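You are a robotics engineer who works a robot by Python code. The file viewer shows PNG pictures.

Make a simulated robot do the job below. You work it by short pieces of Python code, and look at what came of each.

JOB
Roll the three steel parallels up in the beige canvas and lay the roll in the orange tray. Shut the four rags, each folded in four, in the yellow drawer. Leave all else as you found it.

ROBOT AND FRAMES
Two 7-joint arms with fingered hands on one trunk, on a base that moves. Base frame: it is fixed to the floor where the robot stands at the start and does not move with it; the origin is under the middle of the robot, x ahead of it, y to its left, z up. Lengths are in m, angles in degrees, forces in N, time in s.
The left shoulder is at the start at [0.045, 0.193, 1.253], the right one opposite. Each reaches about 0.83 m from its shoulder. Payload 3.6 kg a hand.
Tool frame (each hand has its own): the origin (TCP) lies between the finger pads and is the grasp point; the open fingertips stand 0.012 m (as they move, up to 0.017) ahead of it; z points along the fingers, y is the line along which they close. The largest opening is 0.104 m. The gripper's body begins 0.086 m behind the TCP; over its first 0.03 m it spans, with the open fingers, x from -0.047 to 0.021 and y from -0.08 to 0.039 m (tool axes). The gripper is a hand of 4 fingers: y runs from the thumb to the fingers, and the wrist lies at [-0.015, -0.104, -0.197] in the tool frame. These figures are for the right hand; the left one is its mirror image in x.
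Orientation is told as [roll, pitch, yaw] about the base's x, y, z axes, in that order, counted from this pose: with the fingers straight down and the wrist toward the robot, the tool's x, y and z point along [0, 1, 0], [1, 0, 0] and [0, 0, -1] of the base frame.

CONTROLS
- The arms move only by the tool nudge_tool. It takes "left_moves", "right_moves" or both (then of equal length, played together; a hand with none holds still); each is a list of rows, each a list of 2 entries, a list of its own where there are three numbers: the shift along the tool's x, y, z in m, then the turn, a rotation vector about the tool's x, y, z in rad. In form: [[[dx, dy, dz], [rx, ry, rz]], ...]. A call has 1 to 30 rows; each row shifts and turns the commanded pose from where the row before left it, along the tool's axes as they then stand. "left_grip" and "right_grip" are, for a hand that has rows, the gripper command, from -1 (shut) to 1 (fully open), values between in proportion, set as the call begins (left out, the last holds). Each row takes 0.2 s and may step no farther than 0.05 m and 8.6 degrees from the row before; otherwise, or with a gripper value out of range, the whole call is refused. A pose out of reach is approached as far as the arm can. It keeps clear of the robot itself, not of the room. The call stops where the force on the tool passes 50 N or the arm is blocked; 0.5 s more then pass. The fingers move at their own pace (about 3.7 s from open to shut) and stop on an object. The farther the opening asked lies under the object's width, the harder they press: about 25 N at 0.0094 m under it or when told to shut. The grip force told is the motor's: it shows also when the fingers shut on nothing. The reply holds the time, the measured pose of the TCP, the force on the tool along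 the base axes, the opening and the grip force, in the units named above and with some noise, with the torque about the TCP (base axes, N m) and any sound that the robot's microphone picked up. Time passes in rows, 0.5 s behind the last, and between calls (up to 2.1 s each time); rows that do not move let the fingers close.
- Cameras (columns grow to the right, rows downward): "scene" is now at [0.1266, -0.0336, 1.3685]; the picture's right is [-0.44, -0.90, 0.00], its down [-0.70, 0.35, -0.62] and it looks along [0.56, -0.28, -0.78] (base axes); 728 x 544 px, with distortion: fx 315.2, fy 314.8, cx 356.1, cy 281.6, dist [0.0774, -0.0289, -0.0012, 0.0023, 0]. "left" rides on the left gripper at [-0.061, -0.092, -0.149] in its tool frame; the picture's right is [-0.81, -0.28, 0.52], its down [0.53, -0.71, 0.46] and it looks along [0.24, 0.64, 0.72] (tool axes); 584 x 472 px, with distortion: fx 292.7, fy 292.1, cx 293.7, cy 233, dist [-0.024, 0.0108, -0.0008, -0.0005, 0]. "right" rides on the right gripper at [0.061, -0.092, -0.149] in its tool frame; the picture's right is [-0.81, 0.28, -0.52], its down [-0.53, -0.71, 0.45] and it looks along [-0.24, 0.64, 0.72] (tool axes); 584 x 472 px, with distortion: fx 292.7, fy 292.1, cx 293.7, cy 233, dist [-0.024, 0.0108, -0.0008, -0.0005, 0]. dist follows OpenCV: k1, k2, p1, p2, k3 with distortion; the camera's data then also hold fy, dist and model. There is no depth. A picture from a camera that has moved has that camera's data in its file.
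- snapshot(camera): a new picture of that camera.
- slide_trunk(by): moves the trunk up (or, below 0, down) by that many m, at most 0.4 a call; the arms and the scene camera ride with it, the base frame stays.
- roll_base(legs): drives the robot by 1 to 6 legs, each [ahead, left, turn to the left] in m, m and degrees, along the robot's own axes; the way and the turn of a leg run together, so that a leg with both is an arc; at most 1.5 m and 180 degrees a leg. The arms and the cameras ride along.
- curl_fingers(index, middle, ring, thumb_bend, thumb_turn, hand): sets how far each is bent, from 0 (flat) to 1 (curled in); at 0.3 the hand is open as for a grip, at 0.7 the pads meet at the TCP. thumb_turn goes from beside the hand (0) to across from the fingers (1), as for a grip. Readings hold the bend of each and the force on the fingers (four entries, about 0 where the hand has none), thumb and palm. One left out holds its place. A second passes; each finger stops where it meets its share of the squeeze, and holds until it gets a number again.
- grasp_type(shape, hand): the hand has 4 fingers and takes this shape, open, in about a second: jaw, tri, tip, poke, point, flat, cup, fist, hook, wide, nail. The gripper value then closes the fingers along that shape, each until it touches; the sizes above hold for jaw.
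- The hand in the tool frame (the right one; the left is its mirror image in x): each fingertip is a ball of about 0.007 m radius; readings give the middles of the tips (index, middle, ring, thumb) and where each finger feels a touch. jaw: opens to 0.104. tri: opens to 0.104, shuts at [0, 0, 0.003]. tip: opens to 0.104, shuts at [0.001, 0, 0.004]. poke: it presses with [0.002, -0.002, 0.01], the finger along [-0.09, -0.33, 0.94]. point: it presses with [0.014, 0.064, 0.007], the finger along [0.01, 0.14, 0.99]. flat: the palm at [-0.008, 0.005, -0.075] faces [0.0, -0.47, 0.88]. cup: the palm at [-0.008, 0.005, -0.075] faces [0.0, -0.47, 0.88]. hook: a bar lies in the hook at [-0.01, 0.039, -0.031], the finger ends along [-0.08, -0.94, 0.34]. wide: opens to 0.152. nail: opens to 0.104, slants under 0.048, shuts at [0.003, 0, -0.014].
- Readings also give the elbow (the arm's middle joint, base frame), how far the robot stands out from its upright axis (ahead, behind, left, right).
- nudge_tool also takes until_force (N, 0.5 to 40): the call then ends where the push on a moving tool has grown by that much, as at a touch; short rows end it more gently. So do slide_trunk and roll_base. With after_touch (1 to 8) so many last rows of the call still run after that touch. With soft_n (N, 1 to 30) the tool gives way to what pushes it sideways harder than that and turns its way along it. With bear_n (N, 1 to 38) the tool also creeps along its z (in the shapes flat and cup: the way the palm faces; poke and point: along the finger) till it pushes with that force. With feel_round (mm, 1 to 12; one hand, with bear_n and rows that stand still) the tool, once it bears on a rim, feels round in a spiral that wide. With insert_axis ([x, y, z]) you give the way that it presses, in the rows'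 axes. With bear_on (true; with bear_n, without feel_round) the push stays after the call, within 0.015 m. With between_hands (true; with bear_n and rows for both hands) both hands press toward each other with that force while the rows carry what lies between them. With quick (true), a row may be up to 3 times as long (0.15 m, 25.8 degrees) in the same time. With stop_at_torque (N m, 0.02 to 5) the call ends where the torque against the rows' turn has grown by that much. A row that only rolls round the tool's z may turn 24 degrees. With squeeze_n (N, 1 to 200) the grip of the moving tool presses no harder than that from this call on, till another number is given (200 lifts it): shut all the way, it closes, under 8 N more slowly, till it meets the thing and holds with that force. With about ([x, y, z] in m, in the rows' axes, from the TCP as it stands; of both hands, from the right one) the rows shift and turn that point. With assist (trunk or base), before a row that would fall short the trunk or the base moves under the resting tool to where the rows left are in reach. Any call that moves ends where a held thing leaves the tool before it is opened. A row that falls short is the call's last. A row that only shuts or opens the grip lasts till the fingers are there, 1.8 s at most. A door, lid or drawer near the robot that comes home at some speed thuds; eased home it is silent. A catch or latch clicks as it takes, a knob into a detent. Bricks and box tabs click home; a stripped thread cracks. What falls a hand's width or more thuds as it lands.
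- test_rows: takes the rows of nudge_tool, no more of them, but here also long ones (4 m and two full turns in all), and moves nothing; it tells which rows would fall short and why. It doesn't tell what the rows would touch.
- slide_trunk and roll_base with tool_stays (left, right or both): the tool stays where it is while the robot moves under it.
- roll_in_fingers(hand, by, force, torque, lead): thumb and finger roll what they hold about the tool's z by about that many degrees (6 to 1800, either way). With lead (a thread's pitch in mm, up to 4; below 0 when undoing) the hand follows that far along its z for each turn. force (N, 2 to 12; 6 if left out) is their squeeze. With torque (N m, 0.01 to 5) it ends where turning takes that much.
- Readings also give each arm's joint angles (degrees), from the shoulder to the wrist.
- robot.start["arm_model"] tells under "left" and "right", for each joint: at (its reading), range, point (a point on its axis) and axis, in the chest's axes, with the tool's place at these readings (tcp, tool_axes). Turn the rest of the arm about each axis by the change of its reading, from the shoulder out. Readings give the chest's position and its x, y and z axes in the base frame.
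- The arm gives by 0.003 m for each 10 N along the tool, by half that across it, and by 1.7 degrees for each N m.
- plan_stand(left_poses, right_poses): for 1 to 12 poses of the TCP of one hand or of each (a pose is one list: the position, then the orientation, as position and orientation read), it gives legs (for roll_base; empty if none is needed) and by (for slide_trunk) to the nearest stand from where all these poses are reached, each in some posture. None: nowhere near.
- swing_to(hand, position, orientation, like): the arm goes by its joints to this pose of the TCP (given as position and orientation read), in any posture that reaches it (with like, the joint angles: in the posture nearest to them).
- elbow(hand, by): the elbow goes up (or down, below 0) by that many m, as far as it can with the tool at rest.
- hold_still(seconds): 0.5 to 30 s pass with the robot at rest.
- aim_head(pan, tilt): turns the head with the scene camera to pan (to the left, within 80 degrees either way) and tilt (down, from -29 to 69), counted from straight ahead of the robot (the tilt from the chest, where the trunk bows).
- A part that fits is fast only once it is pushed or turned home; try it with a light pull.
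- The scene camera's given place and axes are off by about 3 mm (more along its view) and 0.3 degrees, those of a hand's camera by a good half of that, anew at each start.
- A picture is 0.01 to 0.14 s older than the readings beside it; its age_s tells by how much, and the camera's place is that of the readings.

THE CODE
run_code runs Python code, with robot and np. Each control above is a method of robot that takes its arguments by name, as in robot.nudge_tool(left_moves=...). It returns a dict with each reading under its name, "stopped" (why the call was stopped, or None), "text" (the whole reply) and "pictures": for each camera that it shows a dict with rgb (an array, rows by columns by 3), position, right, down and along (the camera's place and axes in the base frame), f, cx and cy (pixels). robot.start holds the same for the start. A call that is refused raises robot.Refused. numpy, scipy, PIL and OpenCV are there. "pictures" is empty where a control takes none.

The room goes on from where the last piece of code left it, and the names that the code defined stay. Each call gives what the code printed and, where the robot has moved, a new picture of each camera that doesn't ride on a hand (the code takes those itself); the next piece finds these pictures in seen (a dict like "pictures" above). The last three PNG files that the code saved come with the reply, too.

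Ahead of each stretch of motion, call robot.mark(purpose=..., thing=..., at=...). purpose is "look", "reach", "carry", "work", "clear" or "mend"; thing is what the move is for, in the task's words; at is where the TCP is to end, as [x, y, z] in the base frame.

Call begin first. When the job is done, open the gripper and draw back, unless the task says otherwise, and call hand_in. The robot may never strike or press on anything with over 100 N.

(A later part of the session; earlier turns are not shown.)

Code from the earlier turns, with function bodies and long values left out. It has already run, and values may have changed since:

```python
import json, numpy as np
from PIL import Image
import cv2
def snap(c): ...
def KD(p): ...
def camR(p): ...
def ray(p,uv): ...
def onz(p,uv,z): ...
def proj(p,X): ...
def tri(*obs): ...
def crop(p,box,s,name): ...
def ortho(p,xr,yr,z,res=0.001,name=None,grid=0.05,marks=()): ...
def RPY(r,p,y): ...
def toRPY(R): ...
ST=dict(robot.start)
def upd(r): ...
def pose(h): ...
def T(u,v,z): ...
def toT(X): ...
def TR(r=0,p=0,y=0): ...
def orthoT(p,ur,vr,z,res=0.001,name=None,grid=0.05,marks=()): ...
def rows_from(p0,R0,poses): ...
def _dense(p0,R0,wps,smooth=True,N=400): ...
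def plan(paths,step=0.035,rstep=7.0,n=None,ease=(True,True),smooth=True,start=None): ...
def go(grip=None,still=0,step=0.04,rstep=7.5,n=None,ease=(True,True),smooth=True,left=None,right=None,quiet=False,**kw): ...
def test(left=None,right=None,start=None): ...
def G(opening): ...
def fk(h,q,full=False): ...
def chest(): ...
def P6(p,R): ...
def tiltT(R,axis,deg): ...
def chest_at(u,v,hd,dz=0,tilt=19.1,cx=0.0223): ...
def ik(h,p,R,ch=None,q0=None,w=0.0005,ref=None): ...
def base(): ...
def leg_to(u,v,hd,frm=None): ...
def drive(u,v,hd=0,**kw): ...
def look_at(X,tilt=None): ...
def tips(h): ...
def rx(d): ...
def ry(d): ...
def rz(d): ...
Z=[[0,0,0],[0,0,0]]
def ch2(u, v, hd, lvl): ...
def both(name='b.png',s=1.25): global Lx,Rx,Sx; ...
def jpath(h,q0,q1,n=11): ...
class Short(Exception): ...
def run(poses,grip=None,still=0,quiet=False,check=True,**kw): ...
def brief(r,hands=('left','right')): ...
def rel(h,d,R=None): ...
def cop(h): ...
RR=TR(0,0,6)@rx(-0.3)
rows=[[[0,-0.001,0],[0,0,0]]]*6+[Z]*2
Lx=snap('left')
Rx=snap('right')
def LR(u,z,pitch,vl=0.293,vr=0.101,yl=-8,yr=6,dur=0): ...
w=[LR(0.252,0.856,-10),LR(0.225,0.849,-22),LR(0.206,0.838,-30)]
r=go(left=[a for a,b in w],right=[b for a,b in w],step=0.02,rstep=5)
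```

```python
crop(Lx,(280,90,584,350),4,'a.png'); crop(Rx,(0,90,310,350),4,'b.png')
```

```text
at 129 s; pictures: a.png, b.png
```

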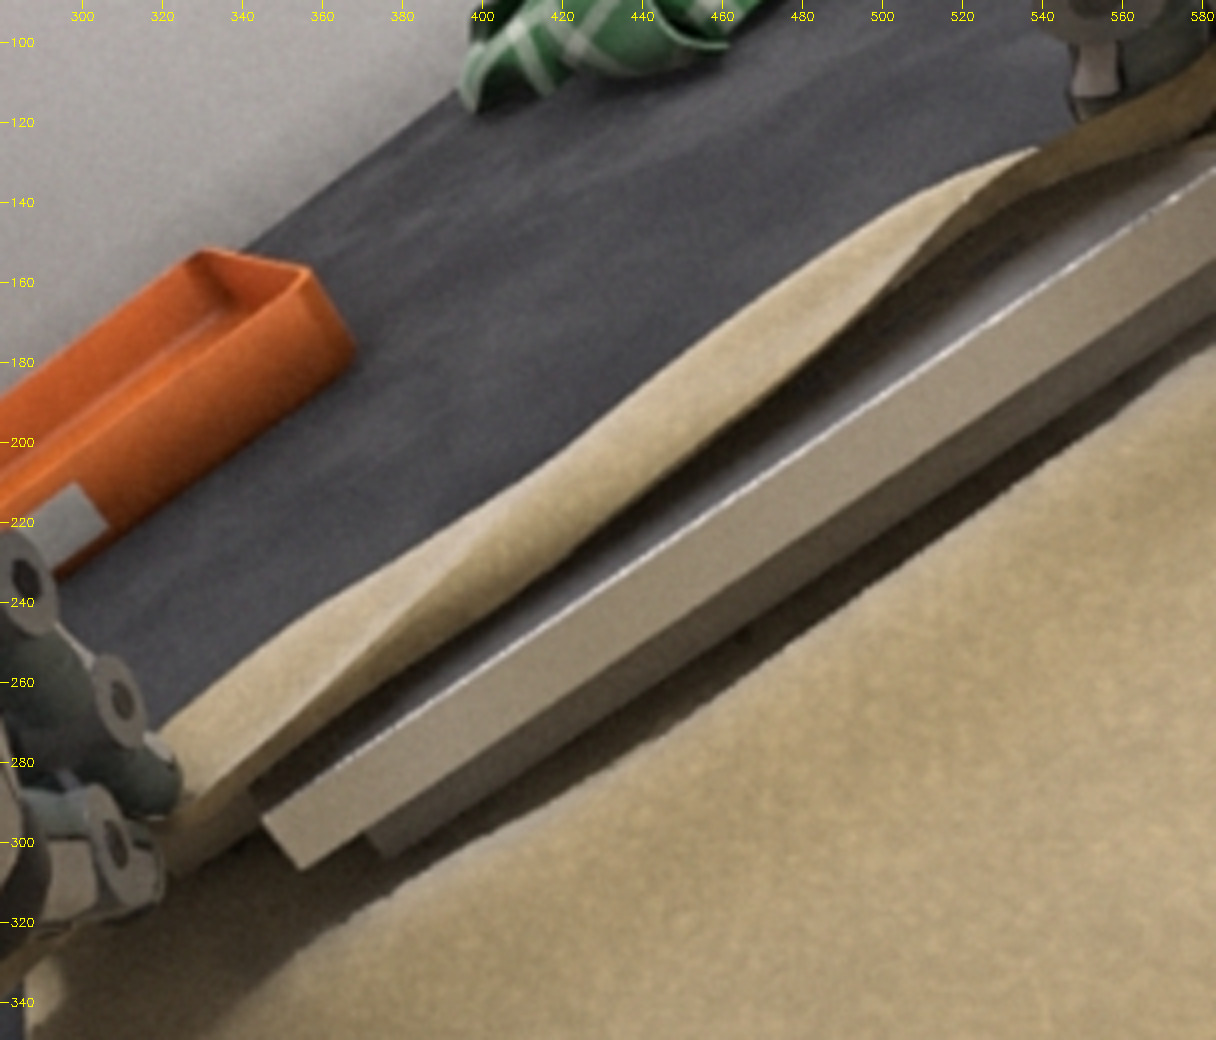

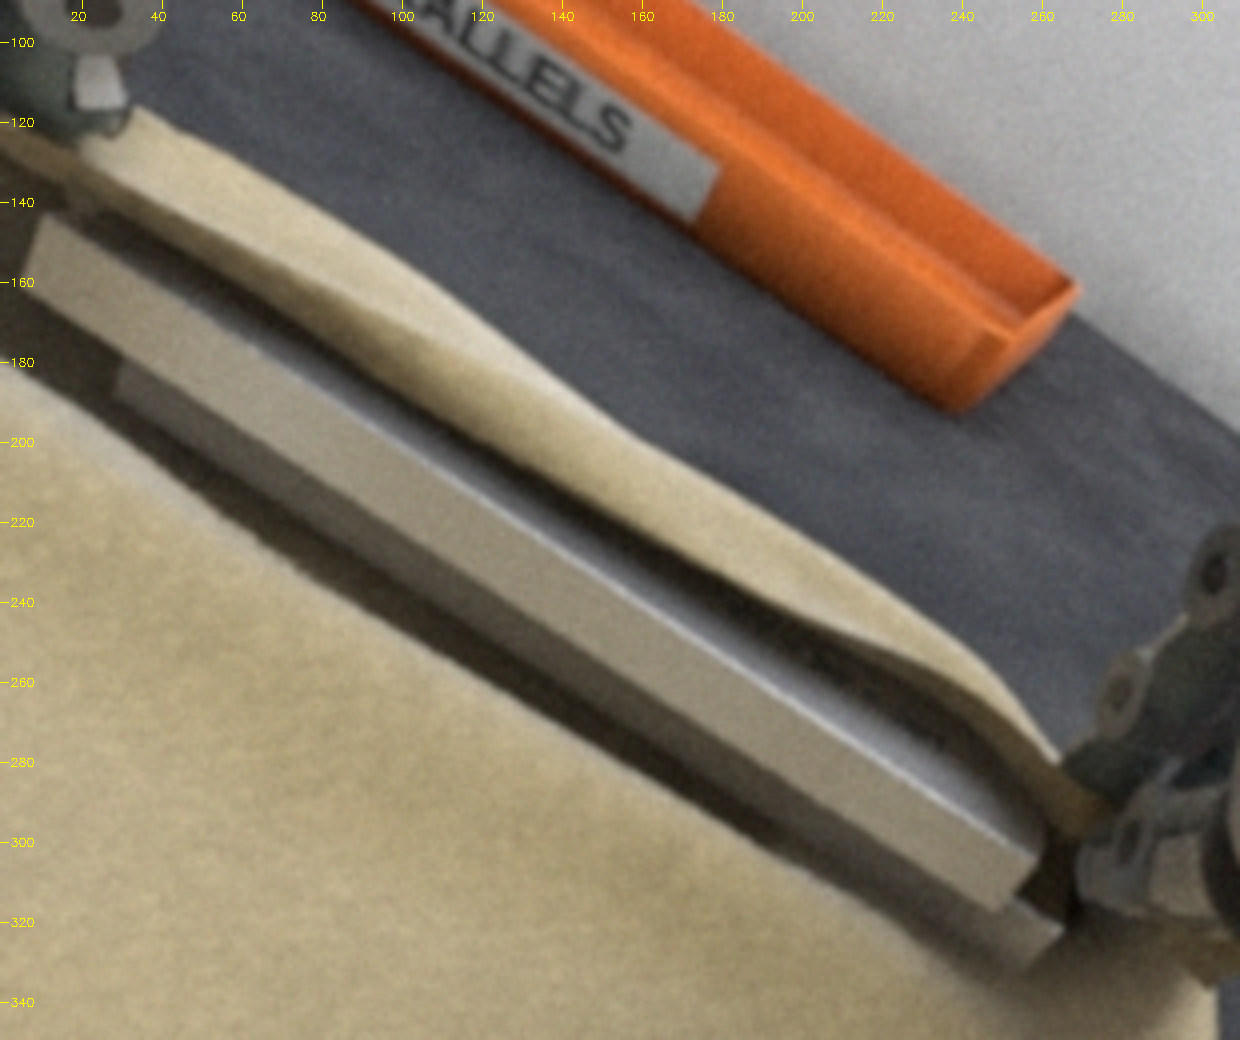

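```python
for k,a,b in[('C top left',(345,294),(11,142.5)),('C bot left',(354.5,307),(4.5,160)),('A bot left',(375,304),(28,188))]:
    X,e=tri((Lx,a),(Rx,b)); print(k,toT(X),e)
print(toT(onz(Rx,[(259,304),(251,317),(265,322),(255,332)],0.825)),toT(onz(Rx,[(251,317),(265,322)],0.813)),toT(onz(Rx,[(255,332)],0.801)))
```

```text
C top left [0.1954 0.2699 0.8245] [0.0006, 0.0006]
C bot left [0.1954 0.2702 0.8132] [0.0006, 0.0006]
A bot left [0.2022 0.2594 0.801 ] [0.0003, 0.0003]
[[0.1946 0.1121 0.825 ]
 [0.1798 0.1142 0.825 ]
 [0.1827 0.1055 0.825 ]
 [0.1708 0.1096 0.825 ]] [[0.1962 0.1105 0.813 ]
 [0.1995 0.1006 0.813 ]] [[0.2015 0.1009 0.801 ]]
at 129 s; pictures: none, as the robot has not moved
```

```python
robot.mark(purpose='clear',thing='beige canvas',at=T(0.17,0.30,0.875).tolist())
w=[LR(0.200,0.837,-32)]
r=go(left=[a for a,b in w],right=[b for a,b in w],n=4,grip=G(0.035),squeeze_n=8,quiet=True)
w=[LR(0.178,0.848,-28,vl=0.298,vr=0.097),LR(0.13,0.875,-12,vl=0.305,vr=0.09,yl=-12,yr=12)]
r=go(left=[a for a,b in w],right=[b for a,b in w],step=0.025,rstep=6)
both()
orthoT(Sx,(0.0,0.4),(0.0,0.4),0.801,res=0.0005,name='c.png',grid=0.02)
```

```text
t=132.2 stopped=None
 left: T[0.1297 0.3051 0.8751] rpyT[  0.  -12.4 -11.7] F[0.1, 0.1, 0.1] open 0.0368 gf 0.1 ff [0.0, 0.1, 0.1, 0.0, 0.0, 0.0] q[63, 55, -96, 138, -11, -75, 87]
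 right: T[0.1297 0.0899 0.8746] rpyT[  0.2 -12.4  12.1] F[0.4, 0.1, -0.1] open 0.0354 gf 0.2 ff [0.0, 0.0, 0.1, 0.1, 0.1, 0.1] q[34, 53, -64, 138, -10, -70, 68]
at 132 s; pictures: scene, b.png, c.png
```

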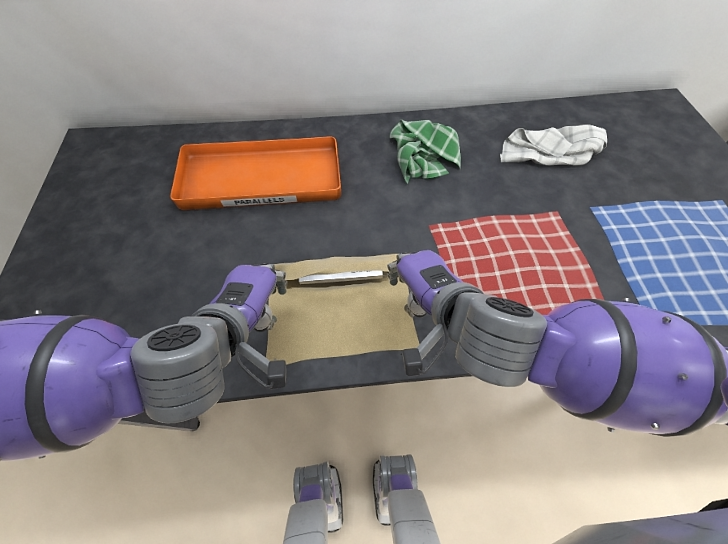

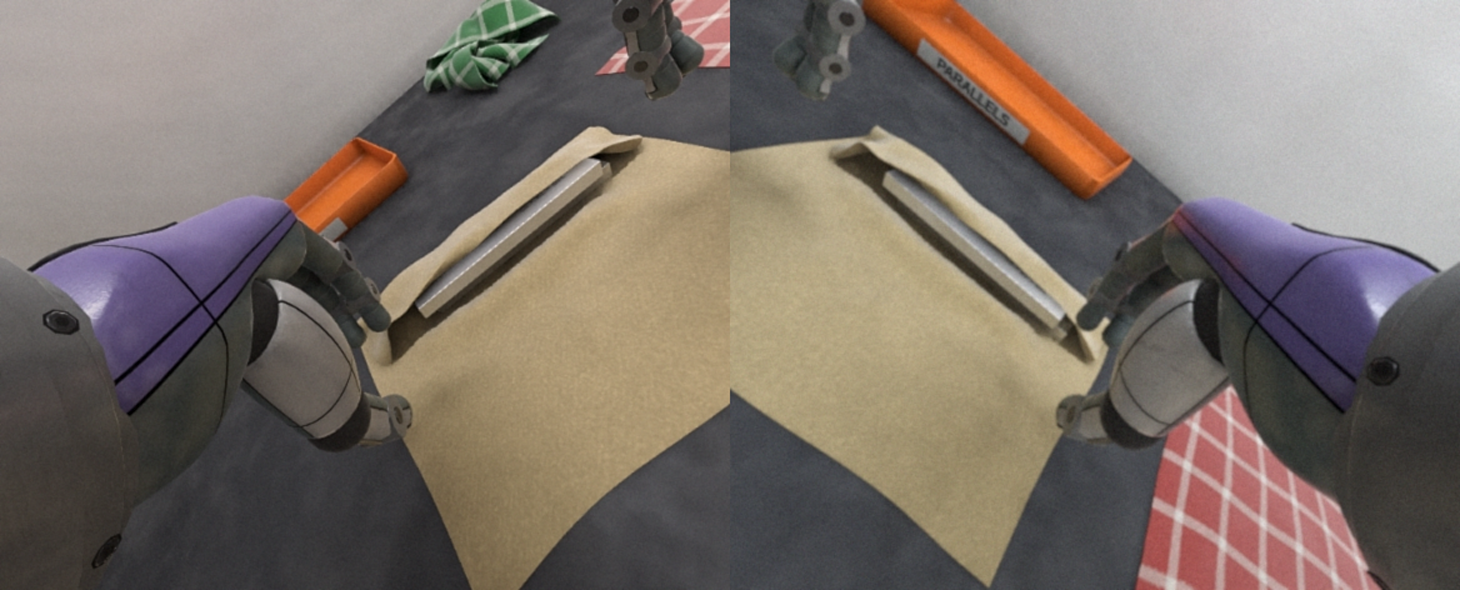

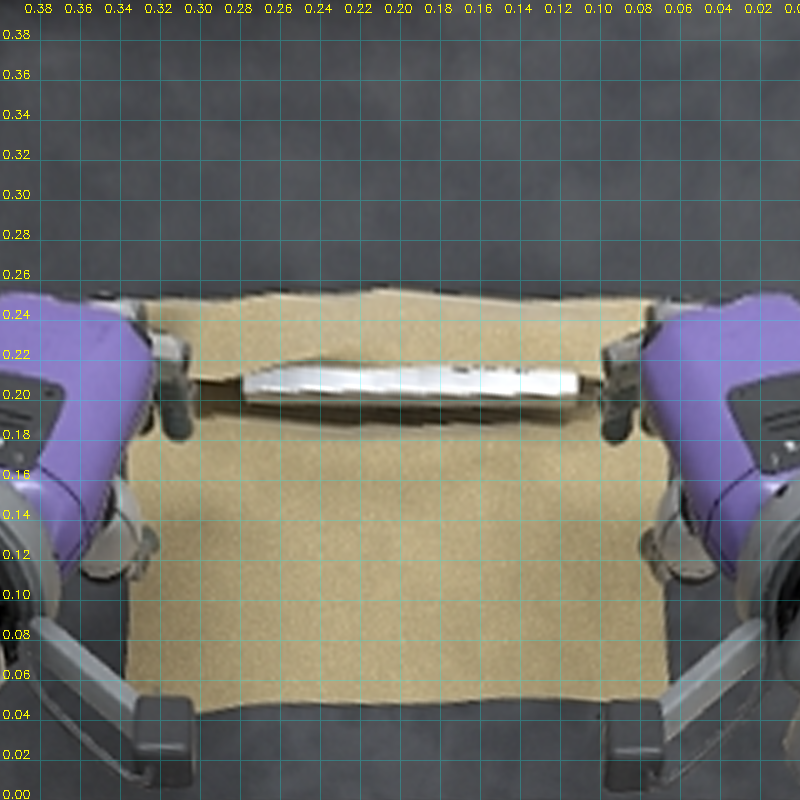

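```python
crop(Lx,(280,90,530,310),5,'a.png'); crop(Rx,(70,90,320,310),5,'b.png'); crop(Sx,(260,240,420,310),8,'c.png')
```

```text
at 132 s; pictures: a.png, b.png, c.png
```

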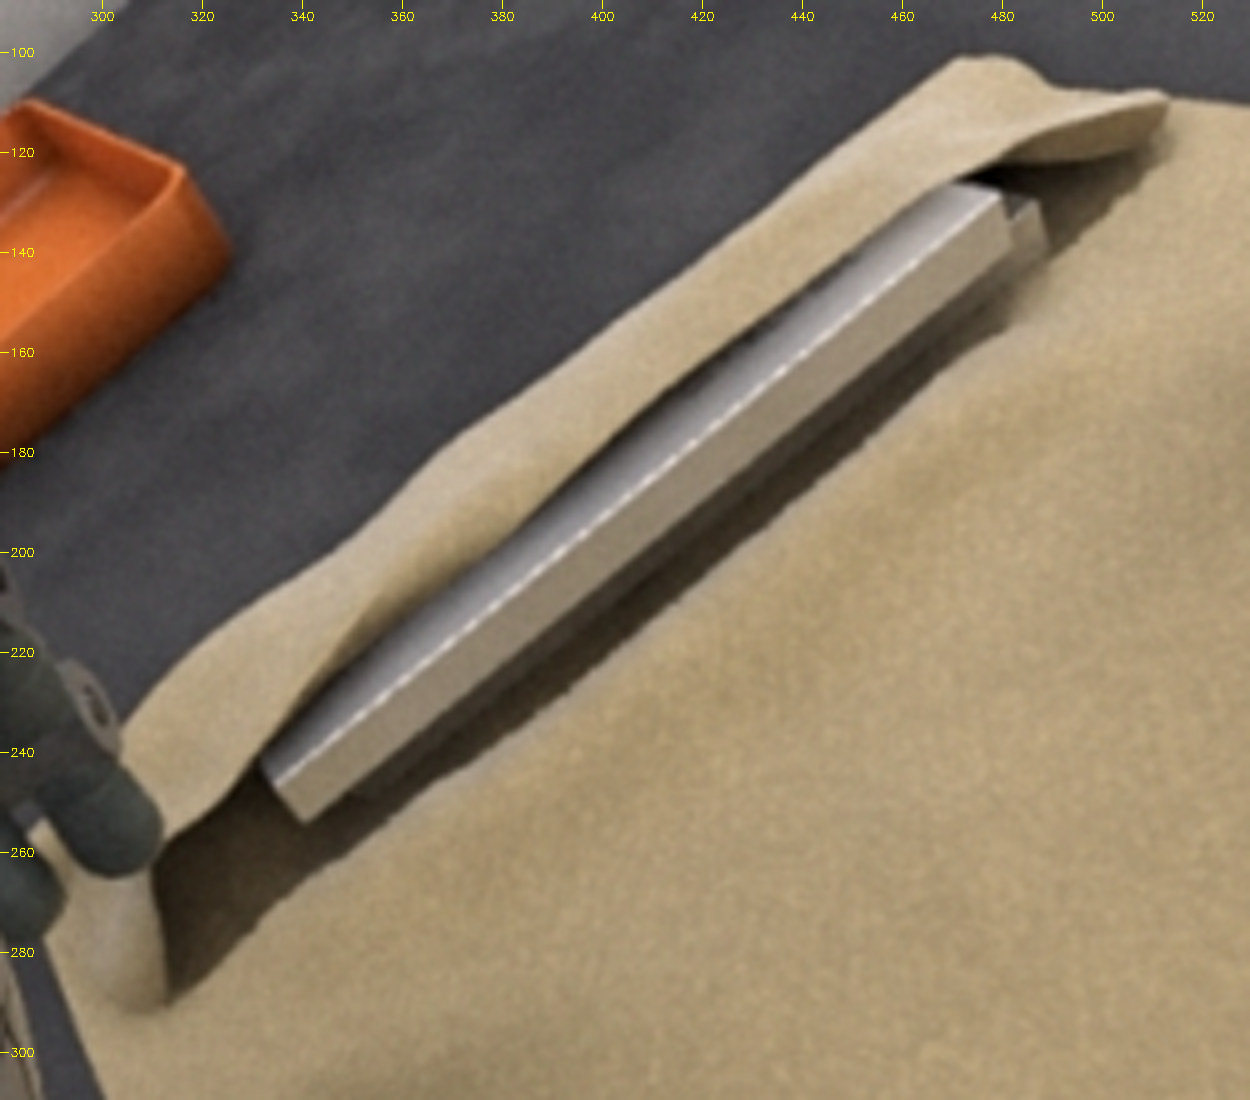

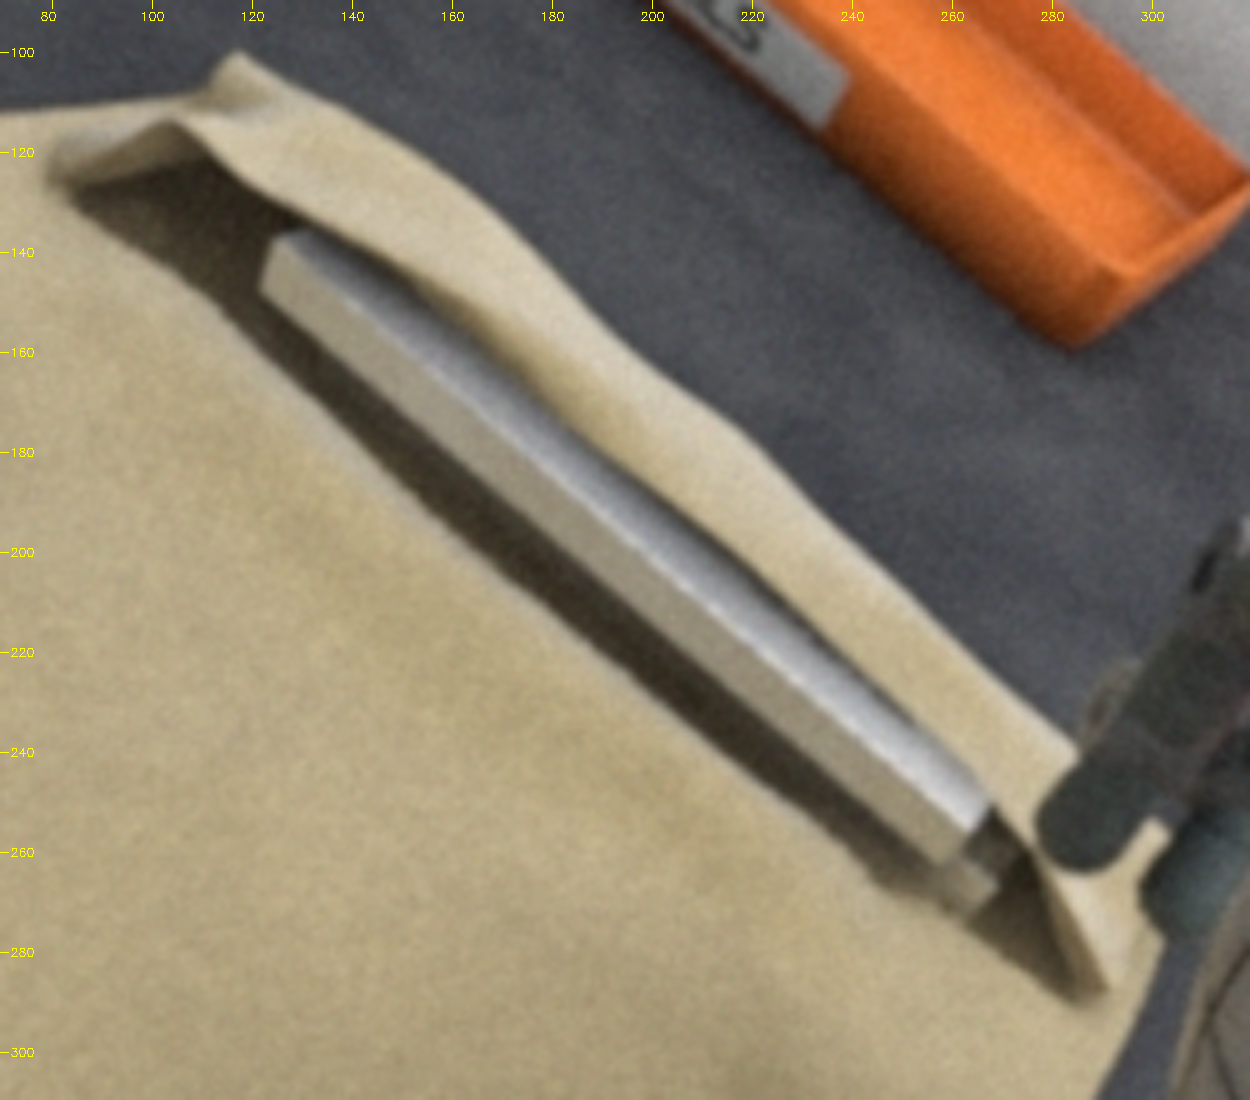

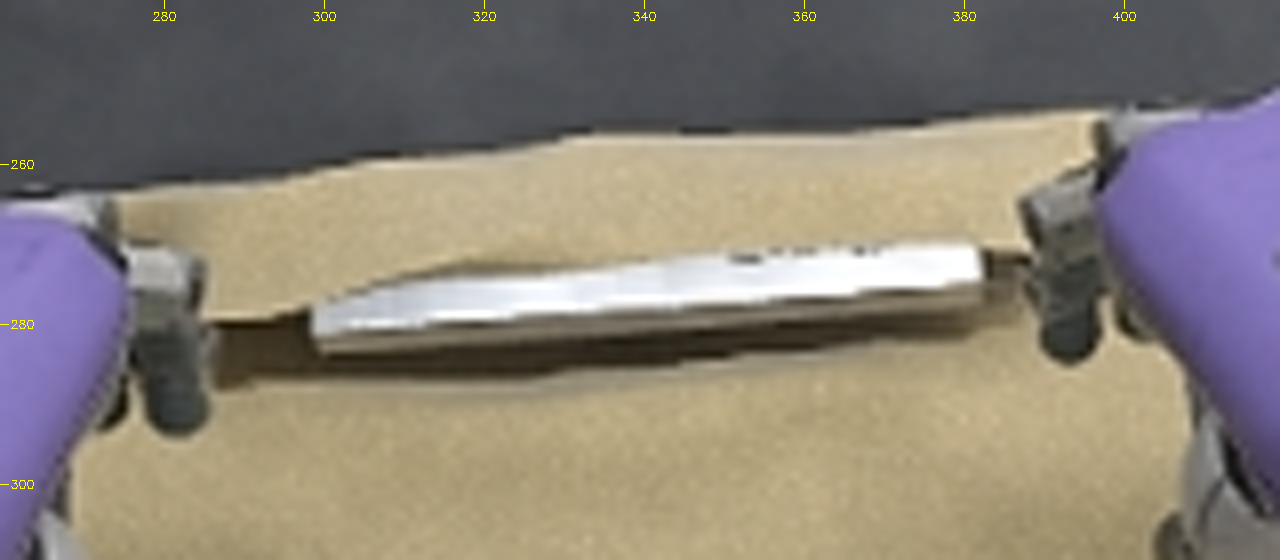

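```python
def curve3d(p1,c1,p2,c2,zs=np.arange(0.80,0.86,0.0005)):
    out=[]
    for a in c1:
        best=None
        for z in zs:
            X=toT(onz(p1,a,z)); C=toT(onz(p2,c2,z)); o=np.argsort(C[:,1])
            if not(C[:,1].min()<=X[1]<=C[:,1].max()): continue
            e=abs(np.interp(X[1],C[o,1],C[o,0])+0.003*(p2 is Sx)-X[0])
            if best is None or e<best[0]: best=(e,X)
        if best: out.append(best[1])
    return np.array(out)
farS=[(274,263.3),(293,262),(305,259.3),(320,258.5),(334,256),(360,256),(380,254.7),(396,253.3)]
farL=[(304,236),(322,216),(345,200),(368,179),(395,160),(420,141),(445,120),(470,101.5)]
farR=[(118,100),(140,112),(165,130),(195,160),(220,177),(255,213),(284,238)]
print(curve3d(Lx,farL,Sx,farS)); print(curve3d(Rx,farR,Sx,farS))
nS=[(287,279.6),(298,278),(310,274.5),(325,273.7),(345,271.7),(365,270.5),(382,269.7),(388,271)]
nL=[(320,252),(332,240),(350,219),(380,197),(410,170),(445,143),(470,125)]
print(curve3d(Lx,nL,Sx,nS))
```

```text
[[0.24   0.2873 0.8225]
 [0.2417 0.2599 0.826 ]
 [0.2441 0.2312 0.821 ]
 [0.2463 0.1992 0.821 ]
 [0.2448 0.1661 0.8185]
 [0.2442 0.1347 0.817 ]
 [0.2429 0.1036 0.818 ]
 [0.2318 0.0816 0.824 ]]
[[0.2435 0.324  0.8155]
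 [0.2378 0.2939 0.826 ]
 [0.2404 0.2653 0.827 ]
 [0.246  0.2275 0.8185]
 [0.2447 0.1961 0.8235]
 [0.2436 0.1455 0.818 ]
 [0.2429 0.1056 0.818 ]]
[[0.2001 0.2835 0.8265]
 [0.2029 0.2681 0.826 ]
 [0.2029 0.2436 0.8315]
 [0.2051 0.2099 0.827 ]
 [0.2036 0.1753 0.83  ]
 [0.2031 0.1371 0.8285]
 [0.2019 0.1111 0.827 ]]
at 132 s; pictures: none, as the robot has not moved
```

```python
def at_fing(h,u,v,z,yaw,pitch=0):
    R=TR(0,0,yaw)@rx(pitch); f=np.array(ST[h+'_fingertips'])[:2].mean(0); off=R@np.array([f[0],f[1],f[2]])
    return (T(u,v,z+0.0083)-off,R)
def LRf(u,z,pitch=0,vl=0.262,vr=0.135): return at_fing('left',u,vl,z,-25,pitch),at_fing('right',u,vr,z,25,pitch)
robot.mark(purpose='mend',thing='hem of the beige canvas',at=T(0.17,0.27,0.835).tolist())
w=[LRf(0.215,0.858),LRf(0.229,0.842),LRf(0.229,0.8268)]
r=go(left=[a for a,b in w],right=[b for a,b in w],step=0.025)
print(toT(tips('left')),toT(tips('right')))
both()
```

```text
t=133.9 stopped=None
 left: T[0.2065 0.2718 0.8388] rpyT[ -0.3   0.1 -25.3] F[0.0, 0.2, 0.2] open 0.0368 gf 0.0 ff [0.0, 0.0, 0.0, 0.0, 0.1, 0.0] q[77, 45, -95, 116, 22, -56, 66]
 right: T[0.2061 0.124  0.8386] rpyT[-0.3  0.3 24.8] F[0.2, -0.1, 0.0] open 0.0354 gf 0.0 ff [0.1, 0.0, 0.0, 0.0, 0.0, 0.1] q[53, 42, -66, 116, 22, -64, 45]
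[[0.2255 0.2533 0.8346]
 [0.2322 0.2699 0.8342]
 [0.2109 0.298  0.8934]
 [0.1838 0.2822 0.8355]] [[0.2245 0.1429 0.8342]
 [0.233  0.1264 0.8351]
 [0.2105 0.0992 0.8951]
 [0.1821 0.1125 0.8359]]
at 134 s; pictures: scene, b.png
```

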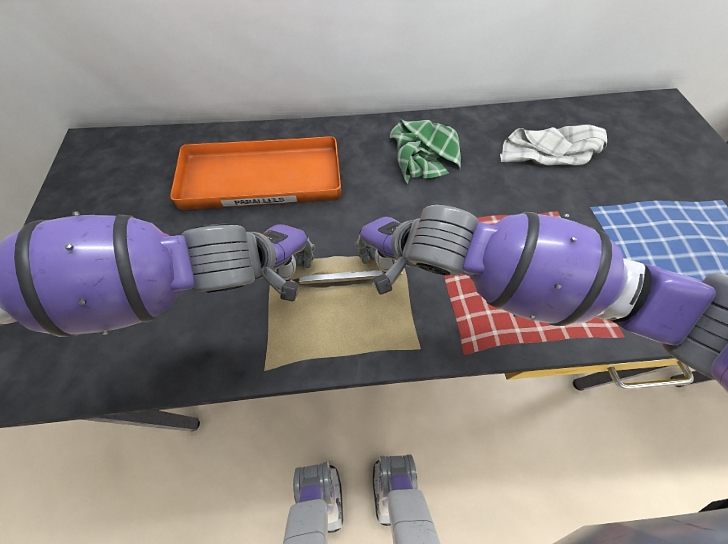

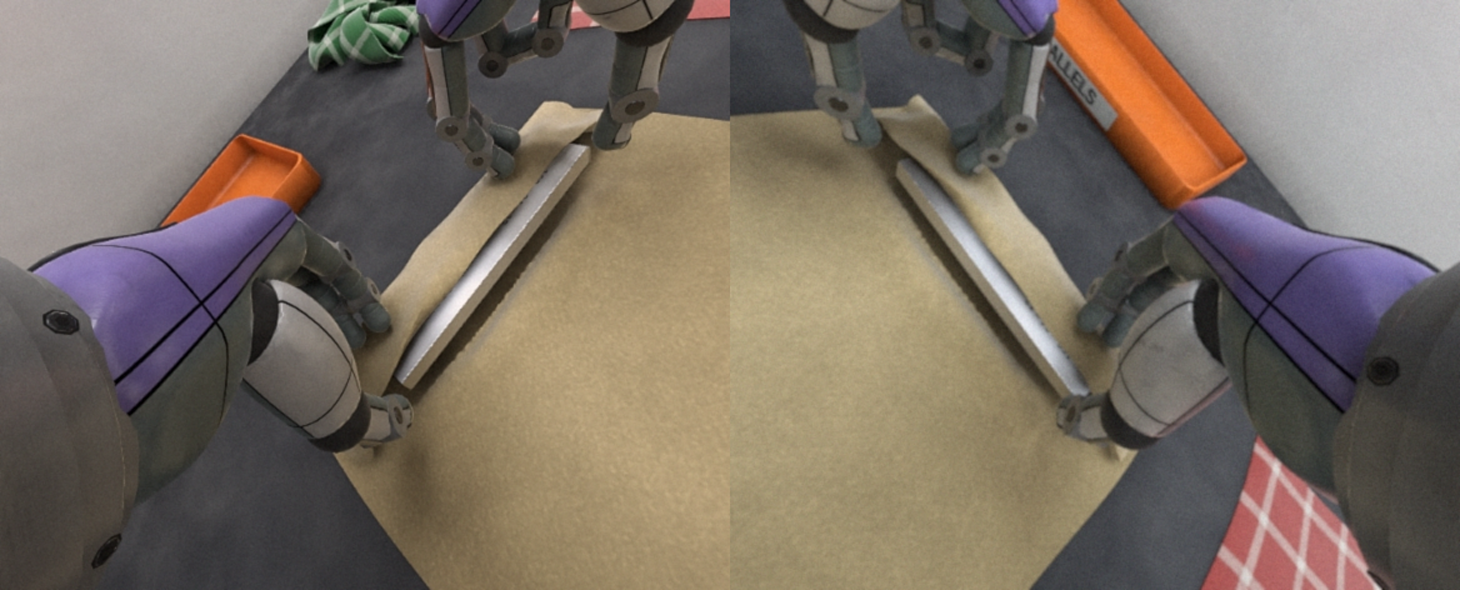

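```python
r=go(left=[rel('left',(-0.016,0,-0.0008))],right=[rel('right',(-0.016,0,-0.0008))],n=4,until_force=3)
both()
crop(Sx,(260,240,420,310),8,'c.png')
```

```text
t=135.2 stopped=None
 left: T[0.1902 0.2722 0.8385] rpyT[ -0.3   0.  -25.3] F[0.1, 0.2, 0.1] open 0.0368 gf 0.0 ff [0.0, 0.0, 0.0, 0.0, 0.0, 0.0] q[75, 46, -95, 119, 20, -57, 67]
 right: T[0.1905 0.1239 0.8379] rpyT[-0.3  0.3 24.7] F[0.1, -0.1, 0.0] open 0.0354 gf 0.0 ff [0.1, 0.0, 0.0, 0.0, 0.0, 0.0] q[51, 43, -66, 119, 20, -65, 47]
at 135 s; pictures: scene, b.png, c.png
```

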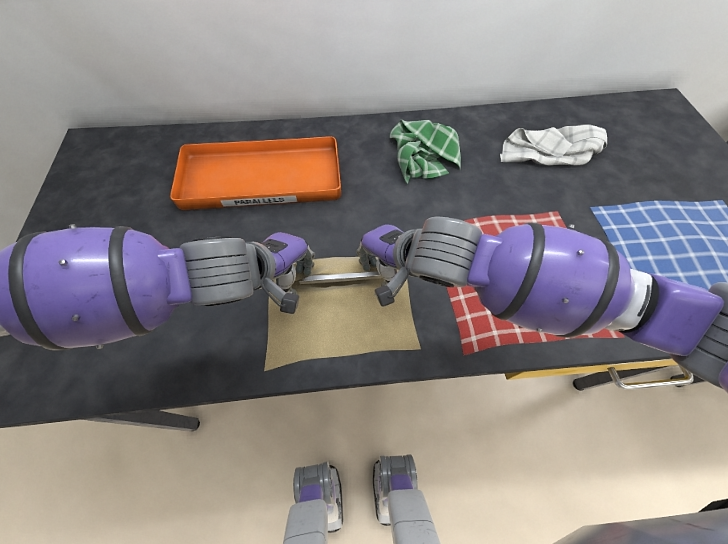

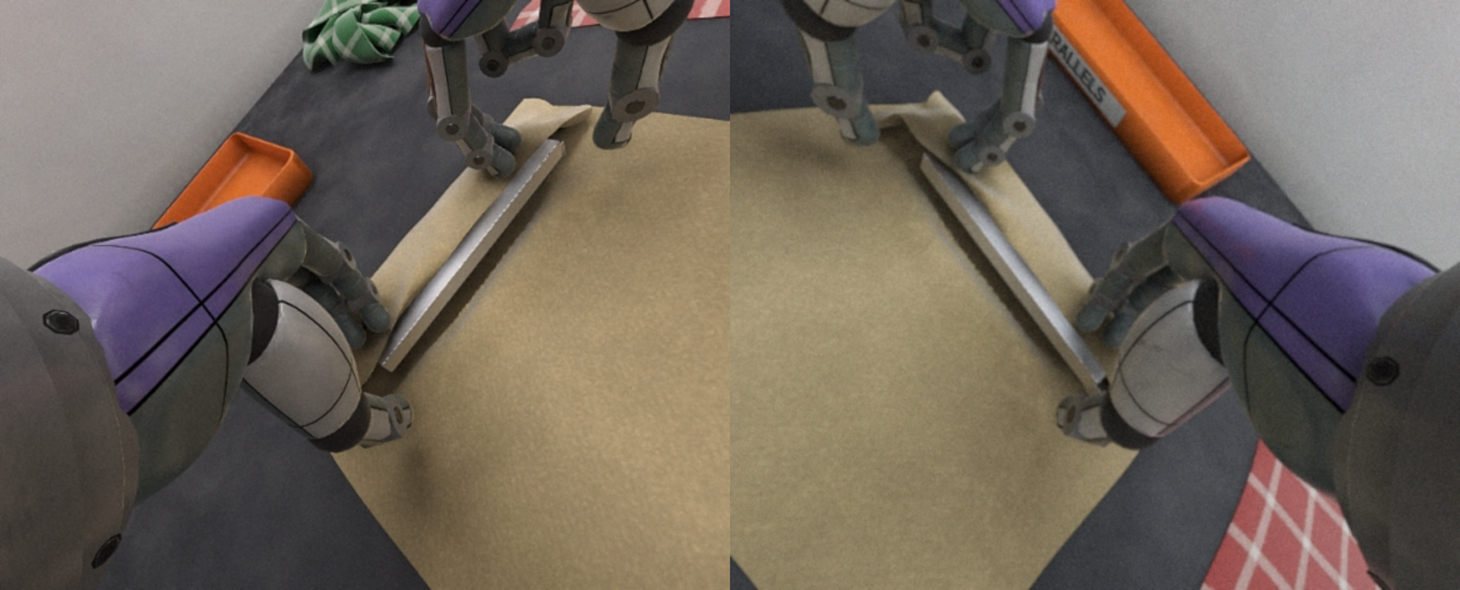

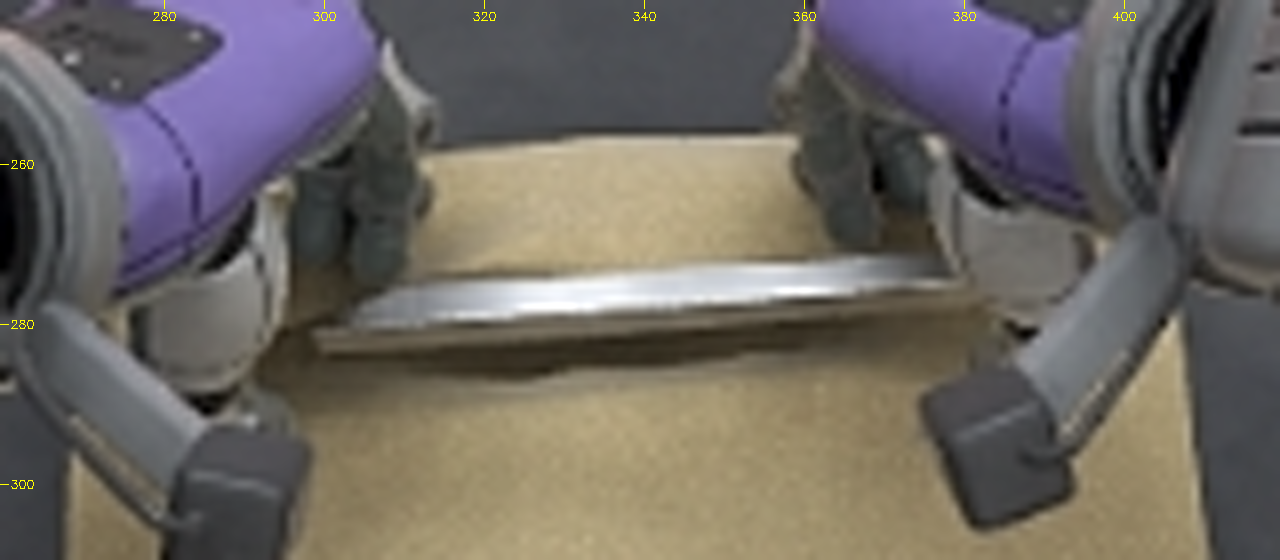

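```python
r=go(left=[rel('left',(0.006,0,0.007)),rel('left',(0.017,0,0.006)),rel('left',(0.017,0,-0.0012))],right=[rel('right',(0.006,0,0.007)),rel('right',(0.017,0,0.006)),rel('right',(0.017,0,-0.0008))],n=6,until_force=1.5)
both()
```

```text
t=137.4 stopped=stopped in row 6 (left hand): the force on the tool changed by as much as was asked; the commanded pose now lies on the row's line, as far along as the tool got
 left: T[0.2077 0.272  0.838 ] rpyT[ -0.3   0.  -25.3] F[0.1, -0.2, 0.9] open 0.0368 gf 0.1 ff [0.0, 0.1, 0.0, 0.0, 0.0, 0.0] q[77, 45, -96, 116, 22, -55, 66]
 right: T[0.2076 0.1243 0.8377] rpyT[-0.3  0.2 24.7] F[0.2, 0.3, 0.5] open 0.036 gf 0.1 ff [0.0, 0.0, 0.0, 0.0, 0.0, 0.1] q[53, 42, -66, 116, 22, -64, 45]
at 138 s; pictures: scene, b.png
```

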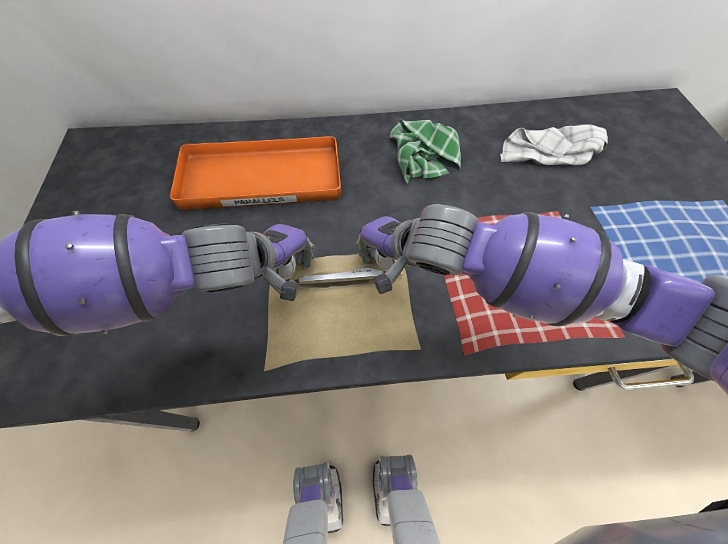

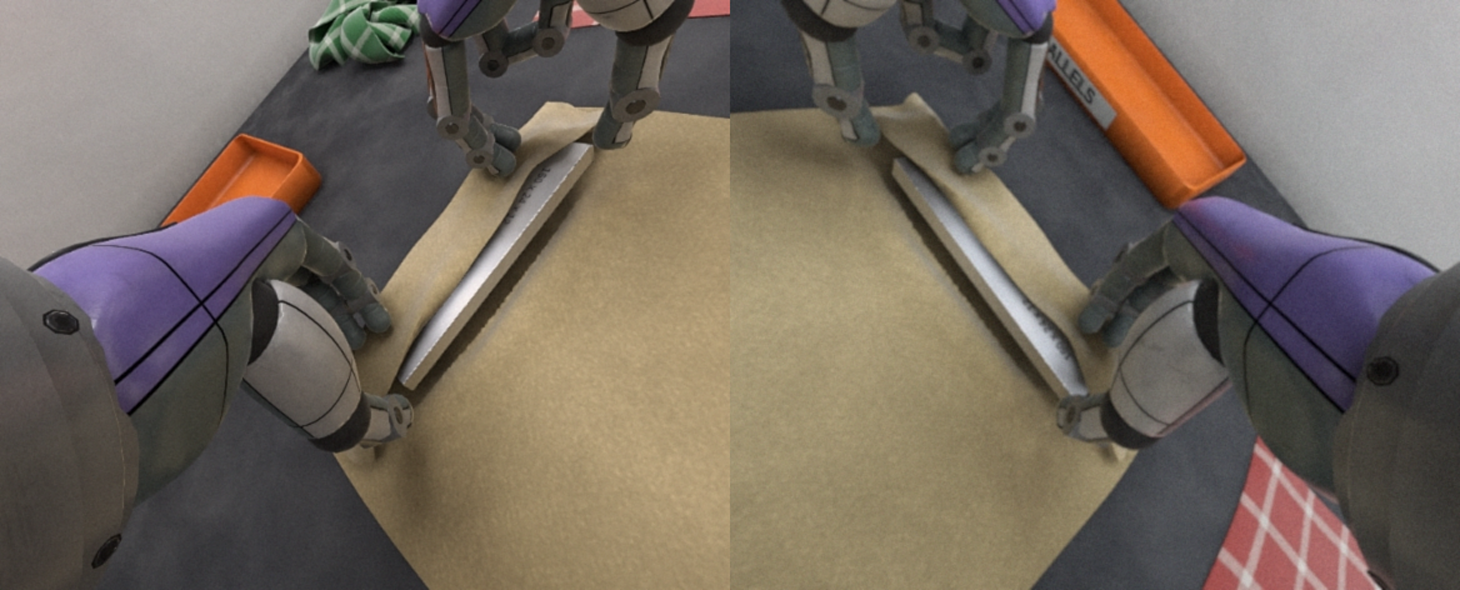

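```python
r=go(left=[rel('left',(-0.014,0,-0.0008))],right=[rel('right',(-0.014,0,-0.0008))],n=4,until_force=4)
both()
crop(Sx,(260,240,420,310),8,'c.png')
```

```text
t=138.8 stopped=None
 left: T[0.1936 0.2716 0.8374] rpyT[ -0.3  -0.1 -25.3] F[0.2, 0.0, 0.8] open 0.0368 gf 0.1 ff [0.0, 0.1, 0.0, 0.0, 0.0, 0.0] q[76, 46, -95, 118, 20, -57, 67]
 right: T[0.1936 0.1241 0.8372] rpyT[-0.4  0.1 24.7] F[0.7, -0.2, 1.6] open 0.036 gf 0.0 ff [0.1, 0.0, 0.0, 0.0, 0.1, 0.0] q[51, 43, -66, 118, 20, -64, 46]
at 139 s; pictures: scene, b.png, c.png
```

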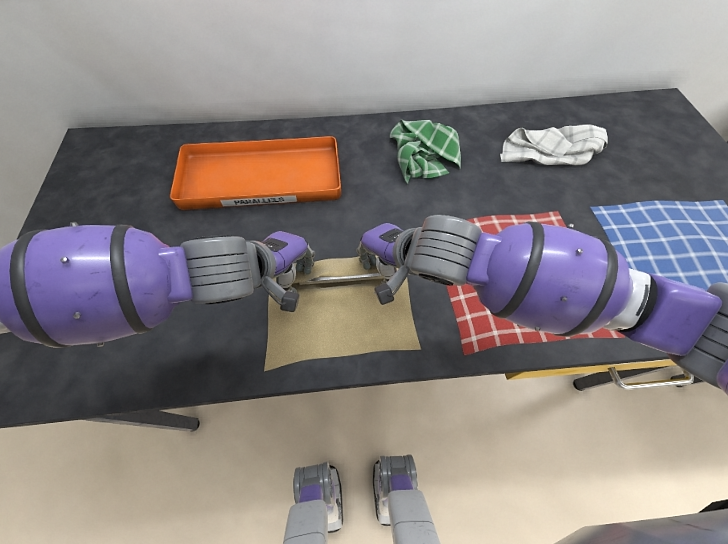

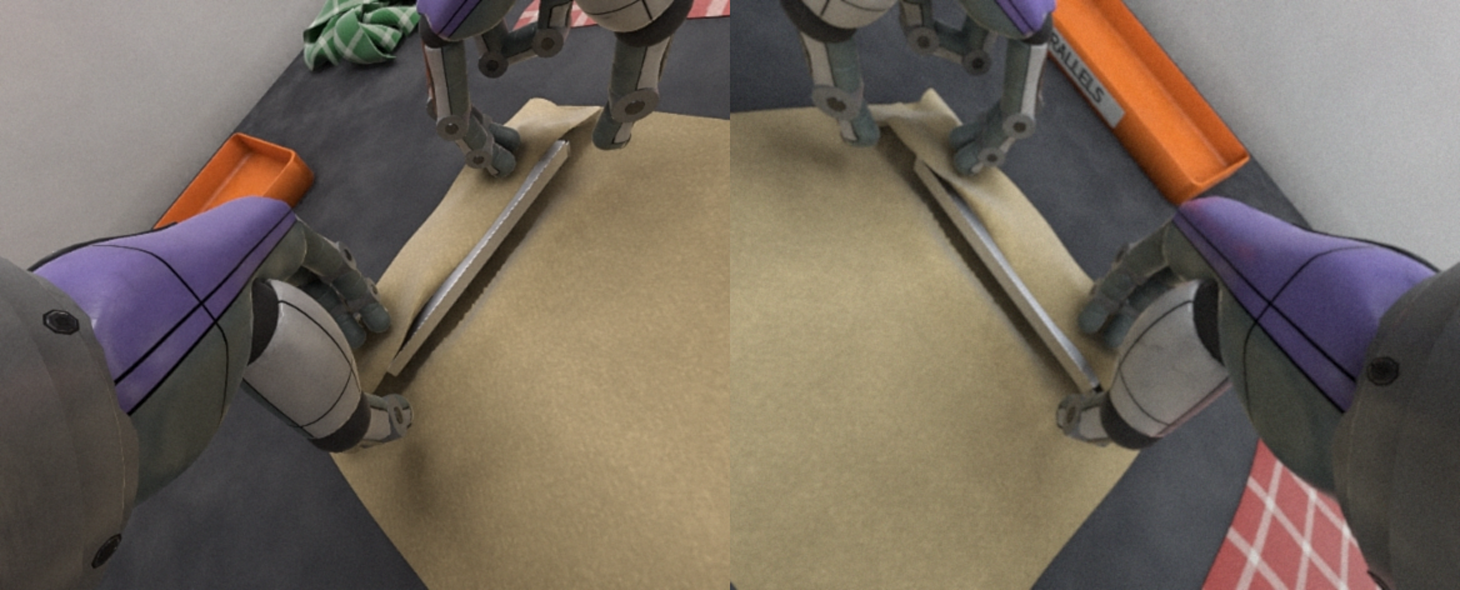

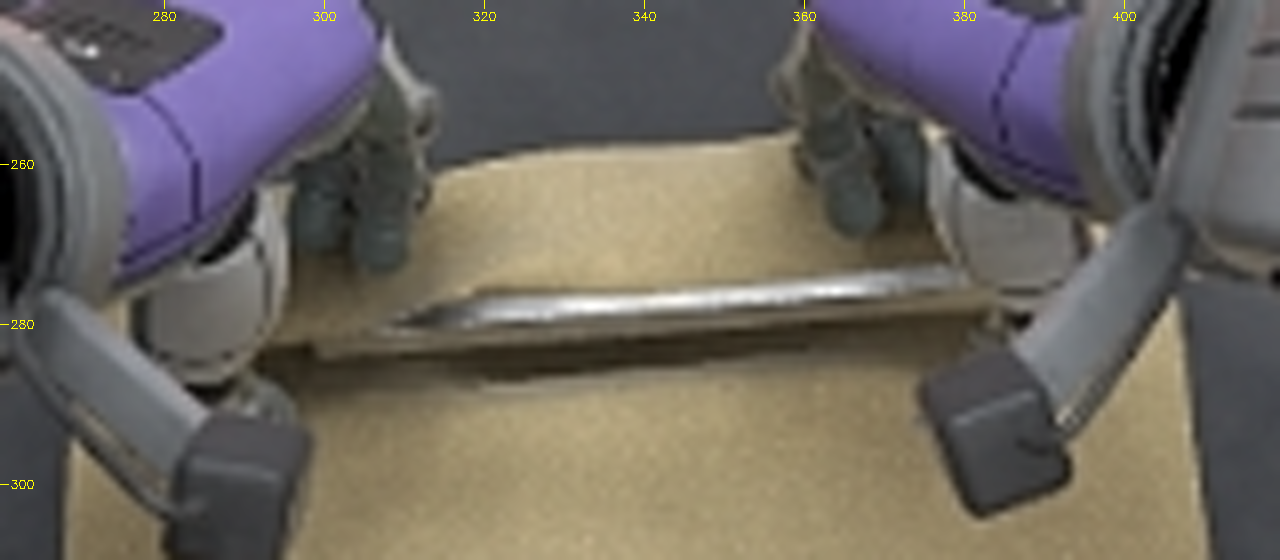

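```python
def enh(im,g=1.0):
    lab=cv2.cvtColor(im,cv2.COLOR_RGB2LAB); lab[...,0]=cv2.createCLAHE(3.0,(3,3)).apply(lab[...,0]); return cv2.cvtColor(lab,cv2.COLOR_LAB2RGB)
def multi(c,n=6):
    ps=[snap(c) for _ in range(n)]; p=dict(ps[-1]); p['rgb']=np.mean([q['rgb'] for q in ps],0).round().astype(np.uint8); return p
Lx=multi('left');Rx=multi('right')
Image.fromarray(enh(crop(Lx,(290,60,500,320),5,None))).save('a.png'); Image.fromarray(enh(crop(Rx,(90,60,320,330),5,None))).save('b.png')
```

```text
at 139 s; pictures: a.png, b.png
```

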